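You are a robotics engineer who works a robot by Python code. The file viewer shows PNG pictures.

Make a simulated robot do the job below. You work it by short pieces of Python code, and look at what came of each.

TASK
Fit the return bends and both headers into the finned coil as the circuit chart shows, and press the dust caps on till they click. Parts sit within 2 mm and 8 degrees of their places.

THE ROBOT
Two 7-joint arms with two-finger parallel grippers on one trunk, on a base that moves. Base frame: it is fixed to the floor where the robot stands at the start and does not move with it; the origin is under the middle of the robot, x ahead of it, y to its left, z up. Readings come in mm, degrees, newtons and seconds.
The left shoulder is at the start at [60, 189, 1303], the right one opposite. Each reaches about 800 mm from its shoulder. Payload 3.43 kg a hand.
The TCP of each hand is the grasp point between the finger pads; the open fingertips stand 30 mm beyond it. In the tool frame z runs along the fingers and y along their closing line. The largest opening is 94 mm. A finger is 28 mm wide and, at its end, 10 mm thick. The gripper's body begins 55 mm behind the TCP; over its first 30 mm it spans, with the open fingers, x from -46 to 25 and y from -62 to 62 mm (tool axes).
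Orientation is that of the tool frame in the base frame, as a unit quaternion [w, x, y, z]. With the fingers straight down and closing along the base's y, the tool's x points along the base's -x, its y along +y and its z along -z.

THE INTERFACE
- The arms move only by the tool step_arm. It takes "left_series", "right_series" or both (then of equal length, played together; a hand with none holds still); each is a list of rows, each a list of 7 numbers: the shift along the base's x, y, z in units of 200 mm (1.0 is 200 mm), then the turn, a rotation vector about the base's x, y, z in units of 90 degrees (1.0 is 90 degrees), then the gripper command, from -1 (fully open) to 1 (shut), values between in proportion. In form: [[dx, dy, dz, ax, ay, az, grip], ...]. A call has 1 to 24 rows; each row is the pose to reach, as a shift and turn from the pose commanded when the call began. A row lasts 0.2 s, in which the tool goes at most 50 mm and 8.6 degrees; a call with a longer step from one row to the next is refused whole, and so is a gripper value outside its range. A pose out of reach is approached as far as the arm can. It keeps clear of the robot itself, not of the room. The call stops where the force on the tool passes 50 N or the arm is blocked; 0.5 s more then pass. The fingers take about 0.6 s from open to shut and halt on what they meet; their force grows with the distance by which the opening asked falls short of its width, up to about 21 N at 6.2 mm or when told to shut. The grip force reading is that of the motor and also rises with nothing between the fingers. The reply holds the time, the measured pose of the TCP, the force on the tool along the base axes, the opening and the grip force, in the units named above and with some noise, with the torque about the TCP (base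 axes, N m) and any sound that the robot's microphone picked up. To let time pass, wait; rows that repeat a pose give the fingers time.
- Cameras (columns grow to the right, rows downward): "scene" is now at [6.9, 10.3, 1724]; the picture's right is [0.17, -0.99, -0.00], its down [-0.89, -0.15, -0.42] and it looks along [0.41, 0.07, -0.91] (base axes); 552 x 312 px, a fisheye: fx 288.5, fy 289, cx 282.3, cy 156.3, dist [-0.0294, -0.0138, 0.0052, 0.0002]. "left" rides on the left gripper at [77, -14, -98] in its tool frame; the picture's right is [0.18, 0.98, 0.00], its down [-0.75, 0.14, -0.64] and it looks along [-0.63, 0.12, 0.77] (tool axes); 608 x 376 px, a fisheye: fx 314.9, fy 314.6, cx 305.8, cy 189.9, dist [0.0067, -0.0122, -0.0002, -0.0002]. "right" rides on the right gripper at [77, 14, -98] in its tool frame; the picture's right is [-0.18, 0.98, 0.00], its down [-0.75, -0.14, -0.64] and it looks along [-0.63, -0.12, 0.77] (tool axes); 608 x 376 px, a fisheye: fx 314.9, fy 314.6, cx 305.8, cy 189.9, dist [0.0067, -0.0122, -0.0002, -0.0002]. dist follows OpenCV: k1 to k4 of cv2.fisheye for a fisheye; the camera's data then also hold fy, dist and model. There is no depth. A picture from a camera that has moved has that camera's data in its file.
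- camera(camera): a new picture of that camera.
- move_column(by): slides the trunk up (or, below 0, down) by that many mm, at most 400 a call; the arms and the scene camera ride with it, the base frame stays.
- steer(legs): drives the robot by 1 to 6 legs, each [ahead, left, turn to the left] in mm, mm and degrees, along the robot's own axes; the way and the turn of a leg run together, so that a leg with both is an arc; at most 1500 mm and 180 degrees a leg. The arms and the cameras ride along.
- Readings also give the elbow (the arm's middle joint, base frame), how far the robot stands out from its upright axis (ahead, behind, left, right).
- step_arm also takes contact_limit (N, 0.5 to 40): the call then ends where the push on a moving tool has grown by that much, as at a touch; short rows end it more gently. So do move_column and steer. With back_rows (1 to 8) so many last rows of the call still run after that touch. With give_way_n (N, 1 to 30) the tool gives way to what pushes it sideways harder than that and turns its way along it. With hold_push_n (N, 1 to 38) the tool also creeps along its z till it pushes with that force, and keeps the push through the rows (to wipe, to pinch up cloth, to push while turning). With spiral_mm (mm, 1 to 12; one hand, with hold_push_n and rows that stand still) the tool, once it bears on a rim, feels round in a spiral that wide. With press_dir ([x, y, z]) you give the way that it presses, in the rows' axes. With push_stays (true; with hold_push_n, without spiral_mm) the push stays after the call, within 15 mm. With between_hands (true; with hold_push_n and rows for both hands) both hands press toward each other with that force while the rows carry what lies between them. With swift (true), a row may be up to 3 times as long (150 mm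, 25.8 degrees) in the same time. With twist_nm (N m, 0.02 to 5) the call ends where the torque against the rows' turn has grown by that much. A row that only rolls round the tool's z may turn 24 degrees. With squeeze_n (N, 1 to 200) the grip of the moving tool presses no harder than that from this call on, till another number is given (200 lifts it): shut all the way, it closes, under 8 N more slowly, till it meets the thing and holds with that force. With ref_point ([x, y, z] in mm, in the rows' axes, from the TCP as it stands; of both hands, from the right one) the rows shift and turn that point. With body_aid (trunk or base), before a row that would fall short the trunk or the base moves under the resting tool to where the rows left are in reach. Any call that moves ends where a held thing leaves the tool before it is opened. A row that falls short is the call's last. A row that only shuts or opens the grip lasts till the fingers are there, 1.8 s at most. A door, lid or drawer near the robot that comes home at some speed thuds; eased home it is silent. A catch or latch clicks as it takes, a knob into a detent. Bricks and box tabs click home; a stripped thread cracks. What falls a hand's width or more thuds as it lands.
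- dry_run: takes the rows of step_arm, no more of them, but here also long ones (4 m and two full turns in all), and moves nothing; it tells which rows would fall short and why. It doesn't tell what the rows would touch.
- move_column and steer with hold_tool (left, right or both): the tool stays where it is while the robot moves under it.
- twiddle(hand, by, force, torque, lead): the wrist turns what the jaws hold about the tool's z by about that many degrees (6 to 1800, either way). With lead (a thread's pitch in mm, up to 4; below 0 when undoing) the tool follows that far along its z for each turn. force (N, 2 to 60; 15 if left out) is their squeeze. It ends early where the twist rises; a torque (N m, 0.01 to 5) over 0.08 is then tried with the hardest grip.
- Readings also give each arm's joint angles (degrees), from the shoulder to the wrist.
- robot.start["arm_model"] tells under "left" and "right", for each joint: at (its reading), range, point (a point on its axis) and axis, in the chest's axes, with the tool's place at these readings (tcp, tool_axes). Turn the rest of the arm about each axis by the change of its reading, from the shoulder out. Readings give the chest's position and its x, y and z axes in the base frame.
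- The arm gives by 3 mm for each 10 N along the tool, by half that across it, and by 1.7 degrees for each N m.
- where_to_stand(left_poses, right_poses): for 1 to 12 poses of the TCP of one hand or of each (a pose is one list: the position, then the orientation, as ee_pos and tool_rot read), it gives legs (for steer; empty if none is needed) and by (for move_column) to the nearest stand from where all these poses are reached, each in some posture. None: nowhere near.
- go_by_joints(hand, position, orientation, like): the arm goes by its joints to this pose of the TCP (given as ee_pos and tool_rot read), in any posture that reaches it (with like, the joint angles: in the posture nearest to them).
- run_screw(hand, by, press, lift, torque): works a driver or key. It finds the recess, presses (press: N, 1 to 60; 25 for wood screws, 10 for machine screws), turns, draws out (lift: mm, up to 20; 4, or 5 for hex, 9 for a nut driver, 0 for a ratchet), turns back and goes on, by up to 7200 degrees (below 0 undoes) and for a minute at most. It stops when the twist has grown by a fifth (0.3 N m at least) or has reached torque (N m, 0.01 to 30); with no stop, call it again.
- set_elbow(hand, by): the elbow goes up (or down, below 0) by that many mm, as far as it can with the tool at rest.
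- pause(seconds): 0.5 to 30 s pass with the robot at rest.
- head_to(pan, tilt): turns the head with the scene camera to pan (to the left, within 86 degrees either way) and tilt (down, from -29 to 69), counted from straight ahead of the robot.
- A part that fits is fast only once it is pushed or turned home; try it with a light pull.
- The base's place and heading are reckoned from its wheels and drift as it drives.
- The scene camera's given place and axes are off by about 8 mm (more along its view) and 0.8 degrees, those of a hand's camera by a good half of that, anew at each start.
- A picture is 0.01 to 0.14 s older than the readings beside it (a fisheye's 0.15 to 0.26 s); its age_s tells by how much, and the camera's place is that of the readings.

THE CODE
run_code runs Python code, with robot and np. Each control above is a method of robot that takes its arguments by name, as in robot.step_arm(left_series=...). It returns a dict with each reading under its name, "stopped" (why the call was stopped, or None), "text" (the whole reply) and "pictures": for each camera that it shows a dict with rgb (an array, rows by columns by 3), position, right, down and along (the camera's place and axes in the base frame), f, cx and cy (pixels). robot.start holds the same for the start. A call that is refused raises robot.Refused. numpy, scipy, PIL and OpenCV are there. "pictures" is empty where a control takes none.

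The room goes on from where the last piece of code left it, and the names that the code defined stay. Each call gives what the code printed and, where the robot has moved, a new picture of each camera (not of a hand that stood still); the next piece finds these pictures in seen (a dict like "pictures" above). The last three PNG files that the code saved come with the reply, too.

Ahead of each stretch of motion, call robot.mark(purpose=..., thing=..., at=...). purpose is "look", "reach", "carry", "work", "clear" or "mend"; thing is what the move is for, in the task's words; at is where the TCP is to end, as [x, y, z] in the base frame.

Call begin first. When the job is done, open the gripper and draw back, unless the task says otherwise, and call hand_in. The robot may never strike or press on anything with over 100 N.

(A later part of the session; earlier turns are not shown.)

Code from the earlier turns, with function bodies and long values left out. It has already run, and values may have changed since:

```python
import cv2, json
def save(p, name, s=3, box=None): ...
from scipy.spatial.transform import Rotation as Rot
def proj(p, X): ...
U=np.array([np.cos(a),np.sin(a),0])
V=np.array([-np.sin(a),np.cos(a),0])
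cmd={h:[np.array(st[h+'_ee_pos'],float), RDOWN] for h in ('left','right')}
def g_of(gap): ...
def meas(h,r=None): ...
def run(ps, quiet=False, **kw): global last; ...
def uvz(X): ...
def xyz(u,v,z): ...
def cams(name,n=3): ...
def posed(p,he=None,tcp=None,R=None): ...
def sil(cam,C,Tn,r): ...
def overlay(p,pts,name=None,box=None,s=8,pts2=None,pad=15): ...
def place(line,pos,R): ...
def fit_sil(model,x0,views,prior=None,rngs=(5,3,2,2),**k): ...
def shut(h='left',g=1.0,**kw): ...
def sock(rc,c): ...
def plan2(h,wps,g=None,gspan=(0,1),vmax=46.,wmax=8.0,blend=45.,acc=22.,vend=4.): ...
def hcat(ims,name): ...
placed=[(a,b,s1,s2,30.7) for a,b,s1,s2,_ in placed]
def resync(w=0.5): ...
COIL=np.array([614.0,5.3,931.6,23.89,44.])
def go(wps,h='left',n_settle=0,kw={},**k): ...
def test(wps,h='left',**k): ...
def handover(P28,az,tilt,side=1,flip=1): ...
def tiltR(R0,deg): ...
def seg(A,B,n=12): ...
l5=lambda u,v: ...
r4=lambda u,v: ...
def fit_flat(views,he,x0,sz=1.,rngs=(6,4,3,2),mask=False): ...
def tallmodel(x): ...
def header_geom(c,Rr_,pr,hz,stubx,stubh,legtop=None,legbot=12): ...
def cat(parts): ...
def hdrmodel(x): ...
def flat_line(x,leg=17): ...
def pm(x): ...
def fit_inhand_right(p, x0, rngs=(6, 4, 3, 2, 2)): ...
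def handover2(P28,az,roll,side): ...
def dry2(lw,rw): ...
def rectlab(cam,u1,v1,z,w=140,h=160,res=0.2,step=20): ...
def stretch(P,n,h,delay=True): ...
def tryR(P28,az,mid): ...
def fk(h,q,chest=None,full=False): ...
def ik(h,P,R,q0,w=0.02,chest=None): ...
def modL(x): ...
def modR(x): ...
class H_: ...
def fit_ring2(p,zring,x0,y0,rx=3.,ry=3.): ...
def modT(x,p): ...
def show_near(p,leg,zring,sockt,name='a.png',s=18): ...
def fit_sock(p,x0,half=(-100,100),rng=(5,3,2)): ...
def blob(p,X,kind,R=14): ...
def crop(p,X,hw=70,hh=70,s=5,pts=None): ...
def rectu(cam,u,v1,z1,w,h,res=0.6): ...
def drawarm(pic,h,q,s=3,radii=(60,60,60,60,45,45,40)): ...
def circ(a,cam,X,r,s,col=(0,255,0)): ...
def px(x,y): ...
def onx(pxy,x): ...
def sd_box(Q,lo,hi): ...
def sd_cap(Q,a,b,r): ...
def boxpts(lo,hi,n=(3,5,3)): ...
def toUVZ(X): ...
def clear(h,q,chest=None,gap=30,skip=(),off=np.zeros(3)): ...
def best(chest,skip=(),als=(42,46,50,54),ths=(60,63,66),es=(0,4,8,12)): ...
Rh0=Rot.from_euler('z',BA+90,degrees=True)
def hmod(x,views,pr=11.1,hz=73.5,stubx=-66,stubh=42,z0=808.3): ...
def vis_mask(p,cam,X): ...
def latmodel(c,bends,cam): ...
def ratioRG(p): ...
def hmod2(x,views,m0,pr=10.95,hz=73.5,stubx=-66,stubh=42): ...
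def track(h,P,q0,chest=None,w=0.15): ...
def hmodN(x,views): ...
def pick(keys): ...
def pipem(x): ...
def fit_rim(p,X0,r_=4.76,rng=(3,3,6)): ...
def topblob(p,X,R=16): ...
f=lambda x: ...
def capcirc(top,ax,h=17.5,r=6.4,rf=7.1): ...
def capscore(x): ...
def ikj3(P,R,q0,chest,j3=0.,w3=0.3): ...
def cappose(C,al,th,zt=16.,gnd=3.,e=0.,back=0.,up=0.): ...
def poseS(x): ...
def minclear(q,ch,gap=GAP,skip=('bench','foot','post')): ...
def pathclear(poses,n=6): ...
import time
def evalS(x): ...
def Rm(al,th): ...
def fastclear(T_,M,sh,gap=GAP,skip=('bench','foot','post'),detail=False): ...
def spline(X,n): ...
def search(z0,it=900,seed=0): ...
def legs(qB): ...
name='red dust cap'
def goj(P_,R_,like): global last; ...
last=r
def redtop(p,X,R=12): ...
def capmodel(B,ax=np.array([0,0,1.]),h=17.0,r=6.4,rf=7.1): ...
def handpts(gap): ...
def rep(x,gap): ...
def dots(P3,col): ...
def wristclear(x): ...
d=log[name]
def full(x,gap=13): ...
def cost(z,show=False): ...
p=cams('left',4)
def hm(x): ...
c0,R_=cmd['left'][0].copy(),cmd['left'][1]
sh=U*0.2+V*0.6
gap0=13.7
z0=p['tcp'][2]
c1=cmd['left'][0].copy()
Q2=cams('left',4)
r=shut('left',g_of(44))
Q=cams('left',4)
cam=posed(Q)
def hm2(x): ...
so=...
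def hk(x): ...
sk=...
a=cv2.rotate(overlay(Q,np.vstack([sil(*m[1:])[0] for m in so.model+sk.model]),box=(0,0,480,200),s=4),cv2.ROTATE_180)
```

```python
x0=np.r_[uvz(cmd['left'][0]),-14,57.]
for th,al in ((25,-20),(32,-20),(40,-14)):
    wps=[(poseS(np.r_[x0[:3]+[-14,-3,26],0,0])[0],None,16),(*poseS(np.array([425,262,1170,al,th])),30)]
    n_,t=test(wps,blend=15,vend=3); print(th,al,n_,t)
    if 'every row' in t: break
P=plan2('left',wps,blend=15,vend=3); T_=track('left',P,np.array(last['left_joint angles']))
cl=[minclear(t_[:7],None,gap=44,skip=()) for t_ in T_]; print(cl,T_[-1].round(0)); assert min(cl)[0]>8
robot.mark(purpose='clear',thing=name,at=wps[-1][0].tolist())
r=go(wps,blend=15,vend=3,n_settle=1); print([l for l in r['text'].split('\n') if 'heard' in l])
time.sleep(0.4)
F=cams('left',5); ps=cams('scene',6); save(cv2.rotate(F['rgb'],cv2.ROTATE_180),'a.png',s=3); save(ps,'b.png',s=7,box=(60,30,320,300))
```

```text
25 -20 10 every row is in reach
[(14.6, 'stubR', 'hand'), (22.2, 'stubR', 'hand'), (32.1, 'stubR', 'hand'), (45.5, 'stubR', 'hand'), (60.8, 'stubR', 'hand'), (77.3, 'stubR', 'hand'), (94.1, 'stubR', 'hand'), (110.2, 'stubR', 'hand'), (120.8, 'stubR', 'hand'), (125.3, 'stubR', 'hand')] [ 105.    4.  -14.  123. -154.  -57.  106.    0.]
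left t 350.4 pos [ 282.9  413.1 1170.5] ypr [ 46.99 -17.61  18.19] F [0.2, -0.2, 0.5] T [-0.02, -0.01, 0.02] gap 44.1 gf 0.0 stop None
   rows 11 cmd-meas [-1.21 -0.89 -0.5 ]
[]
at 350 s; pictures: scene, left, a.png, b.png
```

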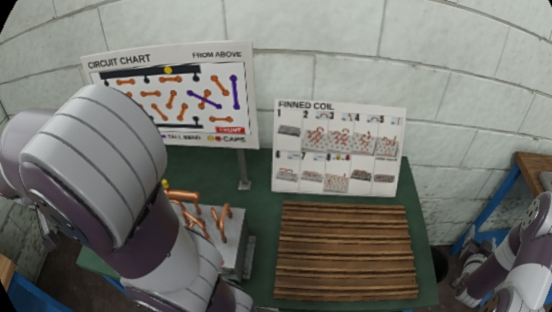

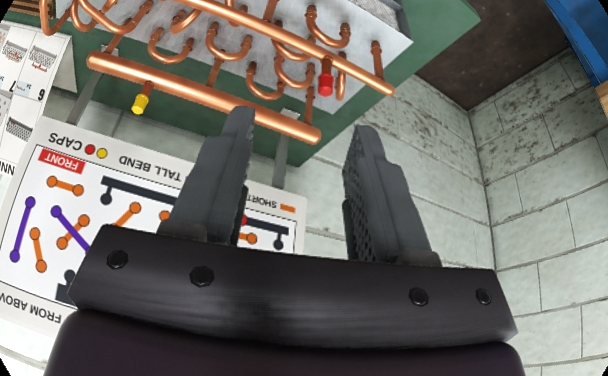

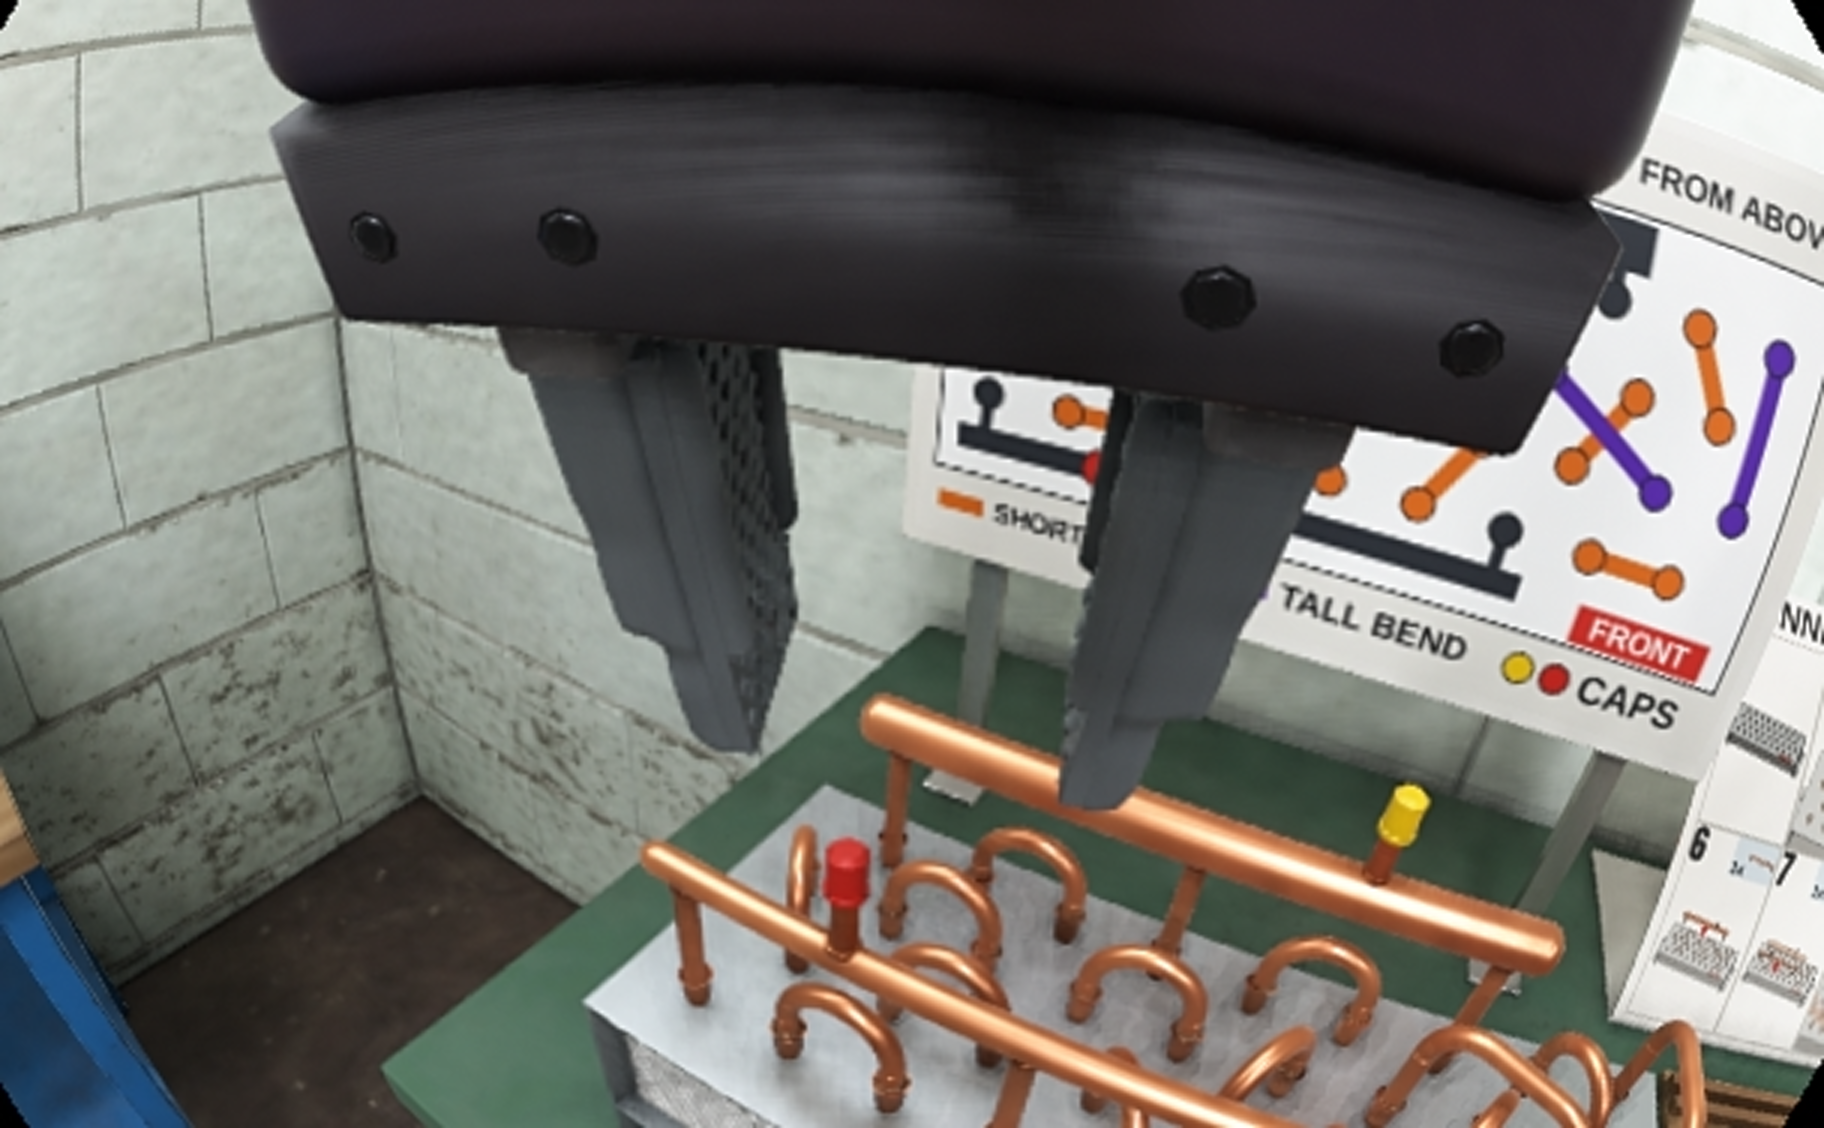

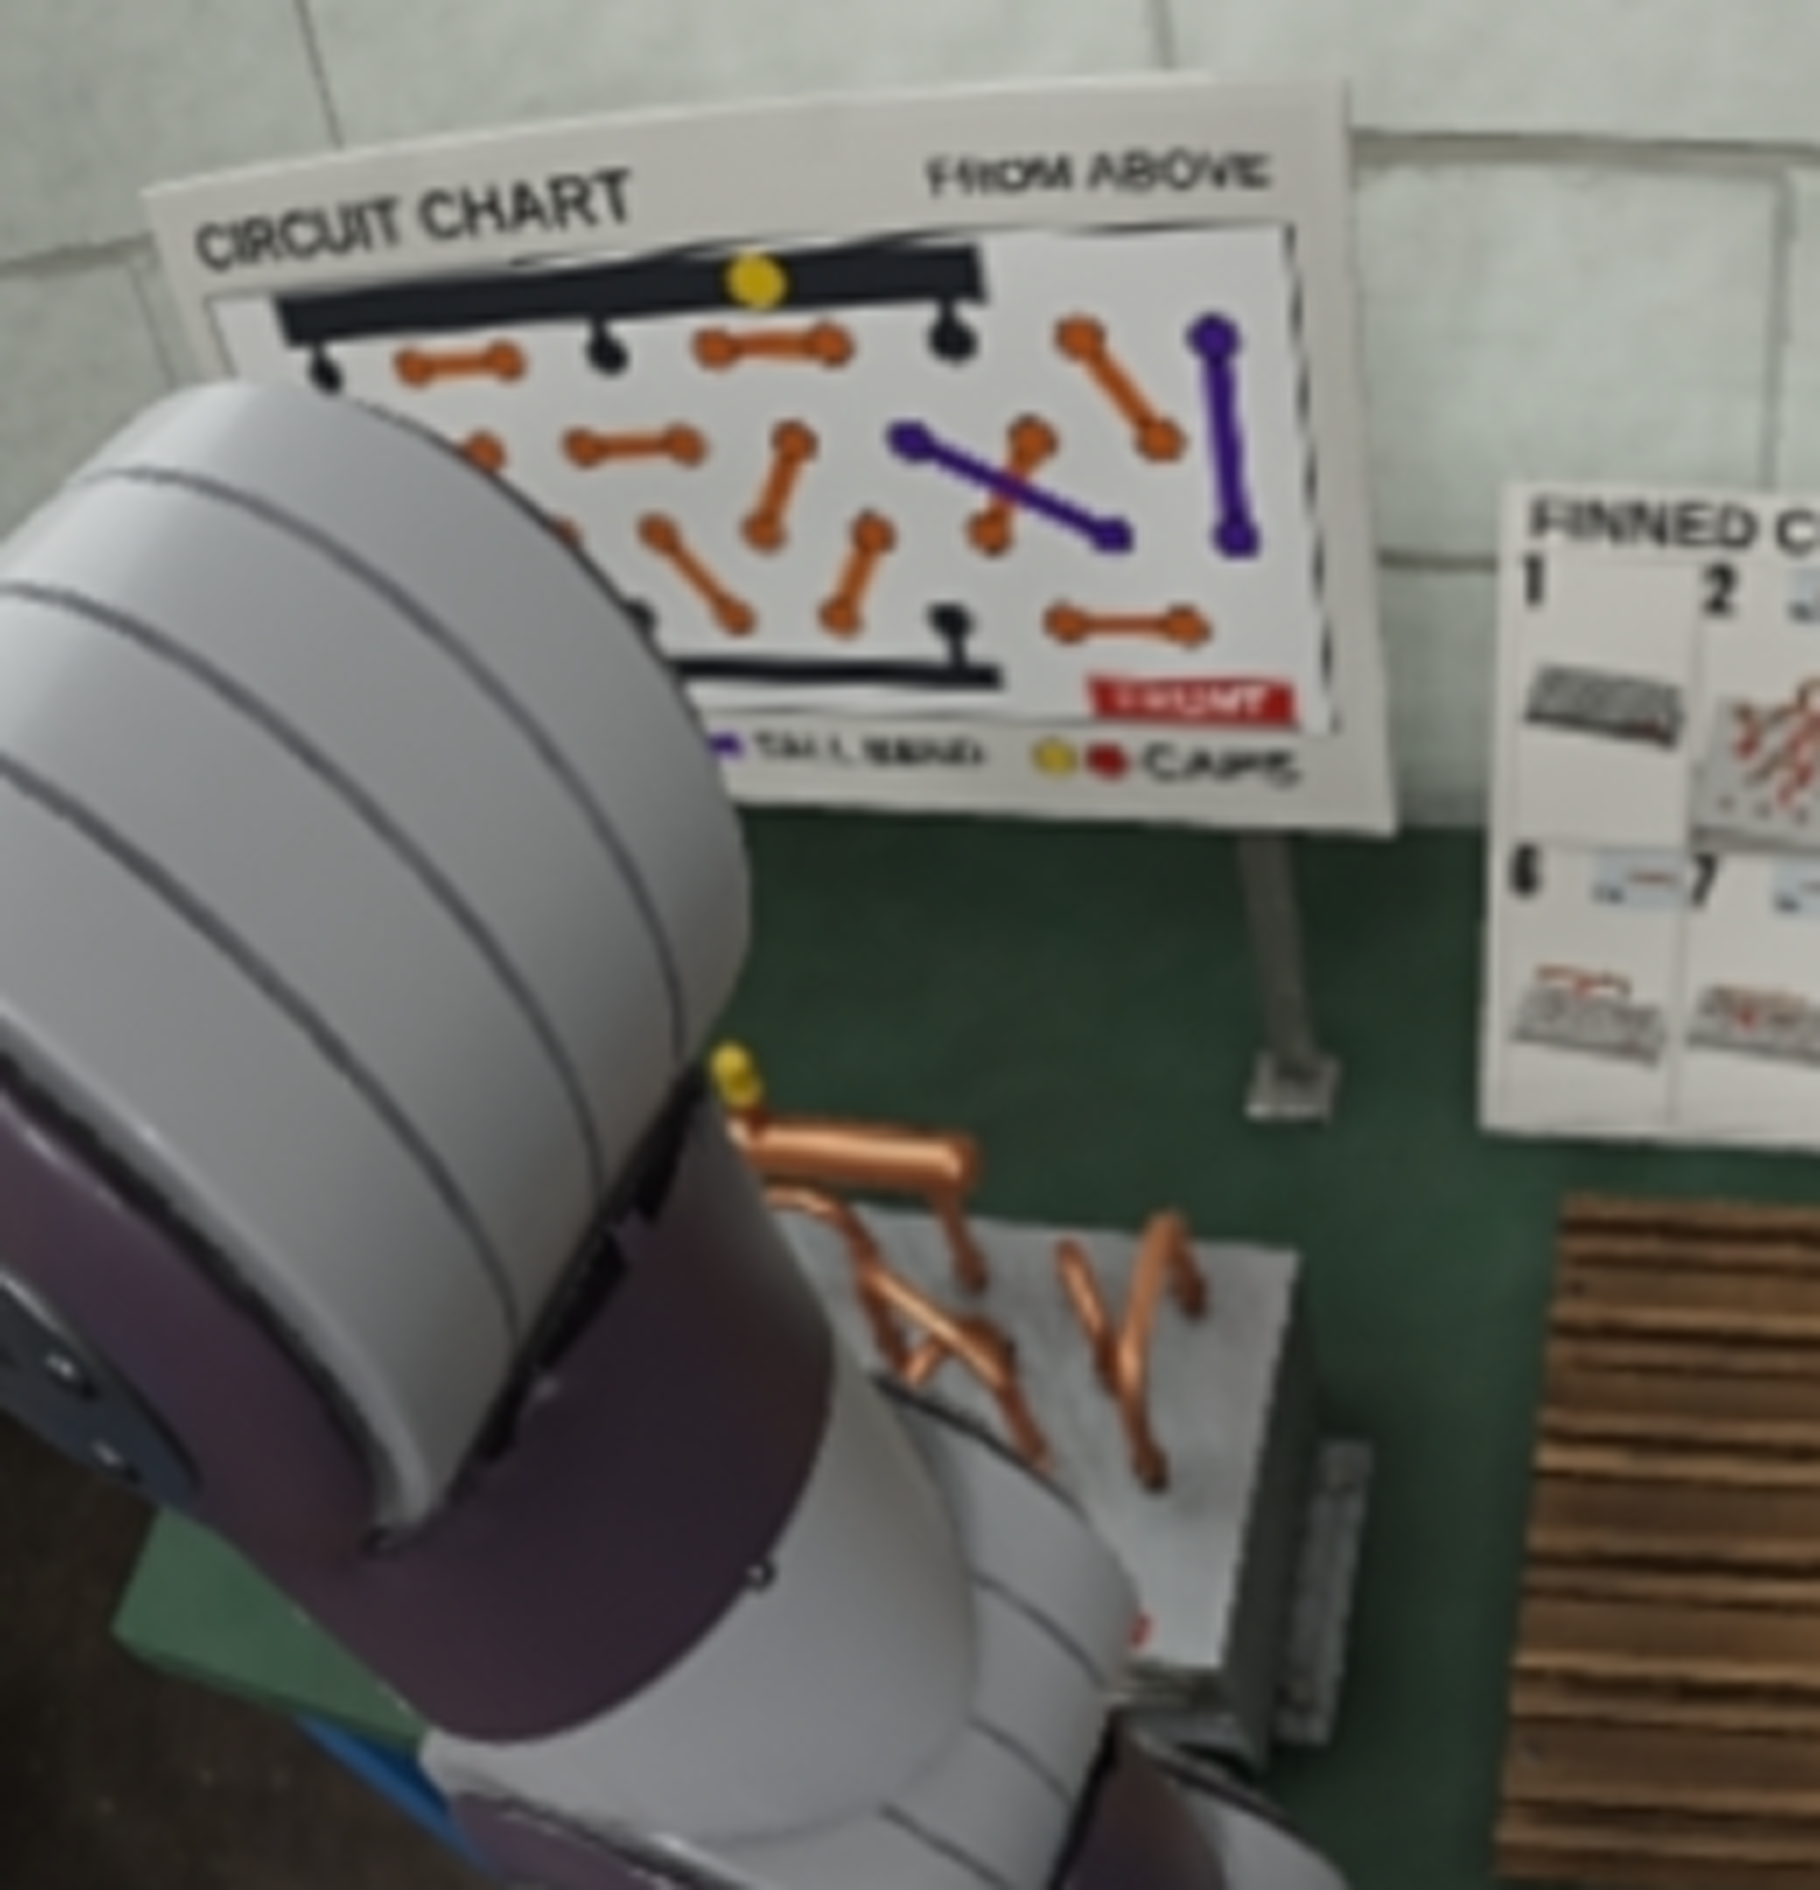

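```python
cam=posed(F)
vis_=[q for q in placed if q[2]==44 and all((proj(cam,np.array([sock(k,COIL)]))[0,1]>6) for k in q[:2])]
sl=fit_sil(lambda x:latmodel(list(x)+[44],vis_,cam),np.array(COIL[:4]),[F],prior=lambda x:(x-np.array(COIL[:4]))/[3,3,2,0.4],rngs=(4,3,2),minstep=10); print('pattern',sl.x,sl.rms,sl.n)
cL=list(sl.x)+[44]; allp=[]
for q in placed:
    a,b,span,Rb,hgt=q
    def m1(x,q=q):
        o=latmodel(cL,[q],cam)[0]; C=o[2].copy(); A_,B_=sock(a,cL),sock(b,cL); n_=np.cross([0,0,1],(A_-B_)/np.linalg.norm(A_-B_))
        C=C+[0,0,x[0]]+n_*np.radians(x[1])*(C[:,2:3]-cL[2]+9); return [(0,cam,C,o[3],4.66)]
    uv_=sil(*m1([0,0])[0][1:])[0]; allp.append(uv_)
    if (uv_[:,1]>4).mean()<0.4: print(a,b,'out of this view'); continue
    s1=fit_sil(m1,np.zeros(2),[F],prior=lambda x:x/[3,1.5],rngs=(3,2),minstep=10); print(a,b,'dz, lean',s1.x.round(1),'n',s1.n)
for rc,pr_,hz_,sx,sh_ in (((0,3),11.,73.5,-66,28),((3,3),6.3,67.,66,28)):
    m0=uvz(sock(rc,cL))
    s2=fit_sil(lambda x:hmod2(x,[F],m0,pr=pr_,hz=hz_,stubx=sx,stubh=sh_),np.array([921.5,0,0,0.]),[F],prior=lambda x:np.array([(x[0]-921.5)/4,x[1]/1,x[2]/2,x[3]/0.3]),rngs=(4,3,2),minstep=10)
    print('header',rc,'leg depth',round(cL[2]-s2.x[0],1),'lean, pitch, yaw',s2.x[1:].round(2),s2.n); allp+= [sil(*m[1:])[0] for m in s2.model]
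a=cv2.rotate(overlay(F,np.vstack(allp),box=(20,0,420,160),s=5),cv2.ROTATE_180); hcat([a],'a.png')
print(last['left_finger_gap'],last['right_finger_gap'],uvz(meas('left')[0]),uvz(meas('right')[0]))
```

```text
pattern [613.99   5.88 931.    23.8 ] 0.30491806042396863 353
(2, 1) (2, 2) dz, lean [-0.7 -1.4] n 33
(1, 1) (1, 2) dz, lean [-1.  -1.4] n 54
(0, 1) (0, 2) dz, lean [-0.4 -0.3] n 58
(2, 0) (1, 0) dz, lean [-3.3 -0.4] n 35
(3, 1) (3, 2) dz, lean [0.3 0.5] n 58
(0, 4) (0, 5) dz, lean [0.4 0.4] n 58
(1, 3) (1, 4) dz, lean [0.2 0.1] n 56
(3, 4) (2, 3) dz, lean [-0.6  0.8] n 11
(2, 4) (1, 5) dz, lean [-0.1 -0.2] n 31
(3, 5) (2, 5) out of this view
(2, 6) (1, 7) out of this view
(0, 7) (1, 8) dz, lean [1.4 1.4] n 43
(3, 7) (3, 8) out of this view
(1, 6) (2, 7) dz, lean [ 1.  -0.5] n 46
(2, 8) (0, 8) dz, lean [0.4 0.2] n 49
header (0, 3) leg depth 10.5 lean, pitch, yaw [-0.1  -0.   -0.05] 120
header (3, 3) leg depth 9.0 lean, pitch, yaw [-0.33 -0.   -0.03] 76
44.1 69.4 [ 426.46  262.32 1170.5 ] [ 531.49 -685.11  948.9 ]
at 350 s; pictures: a.png
```

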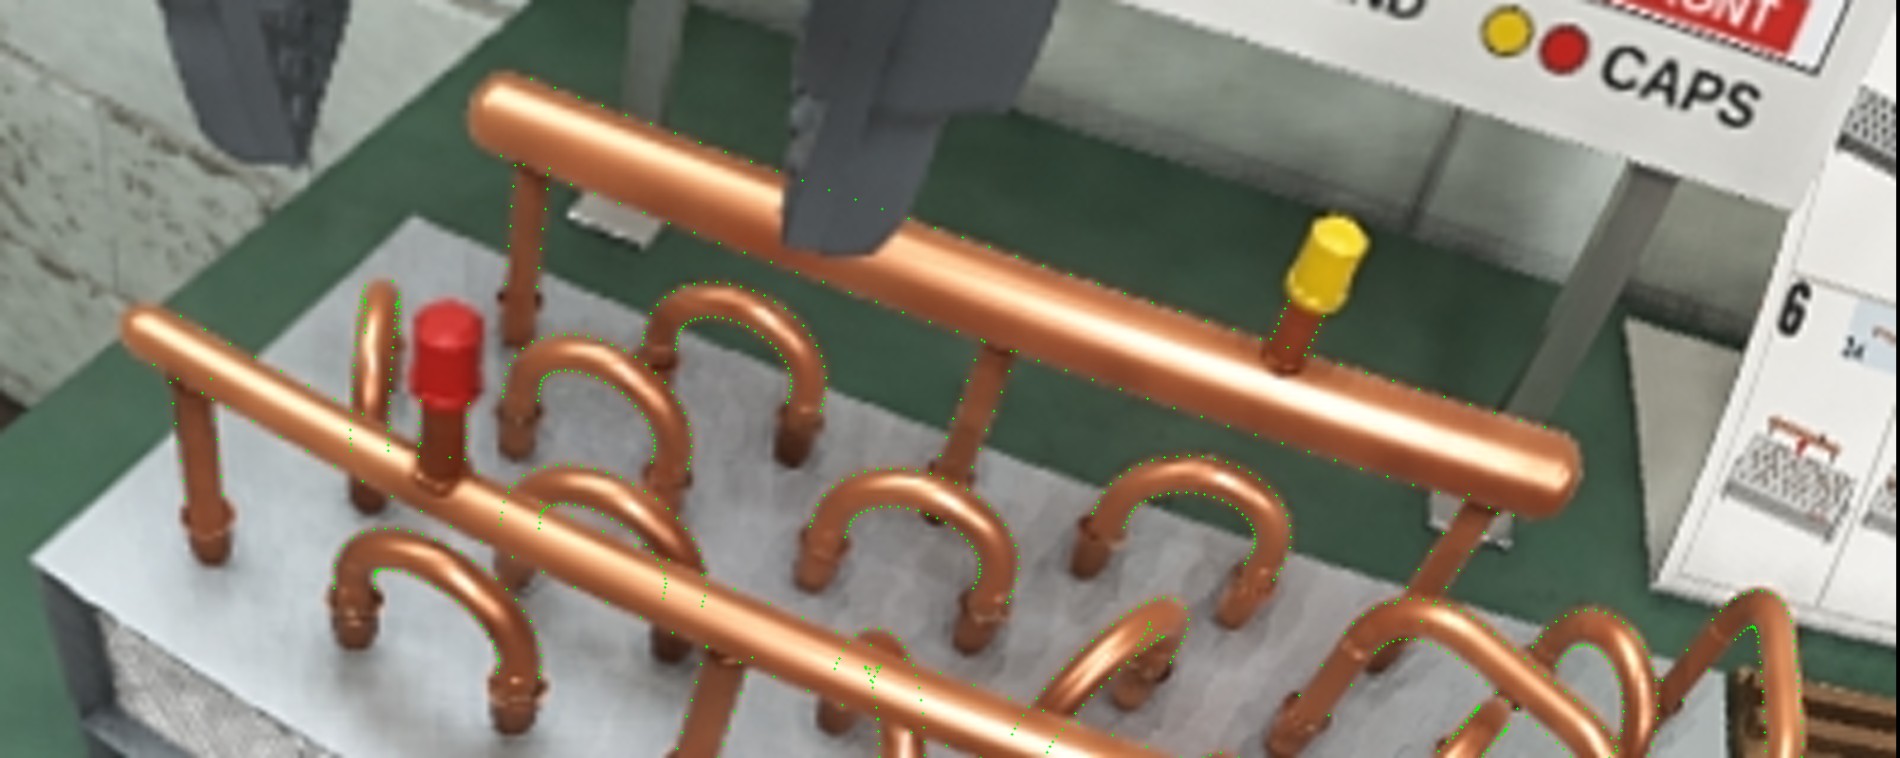

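Request:
hand_in()

```text
Handed in.
```

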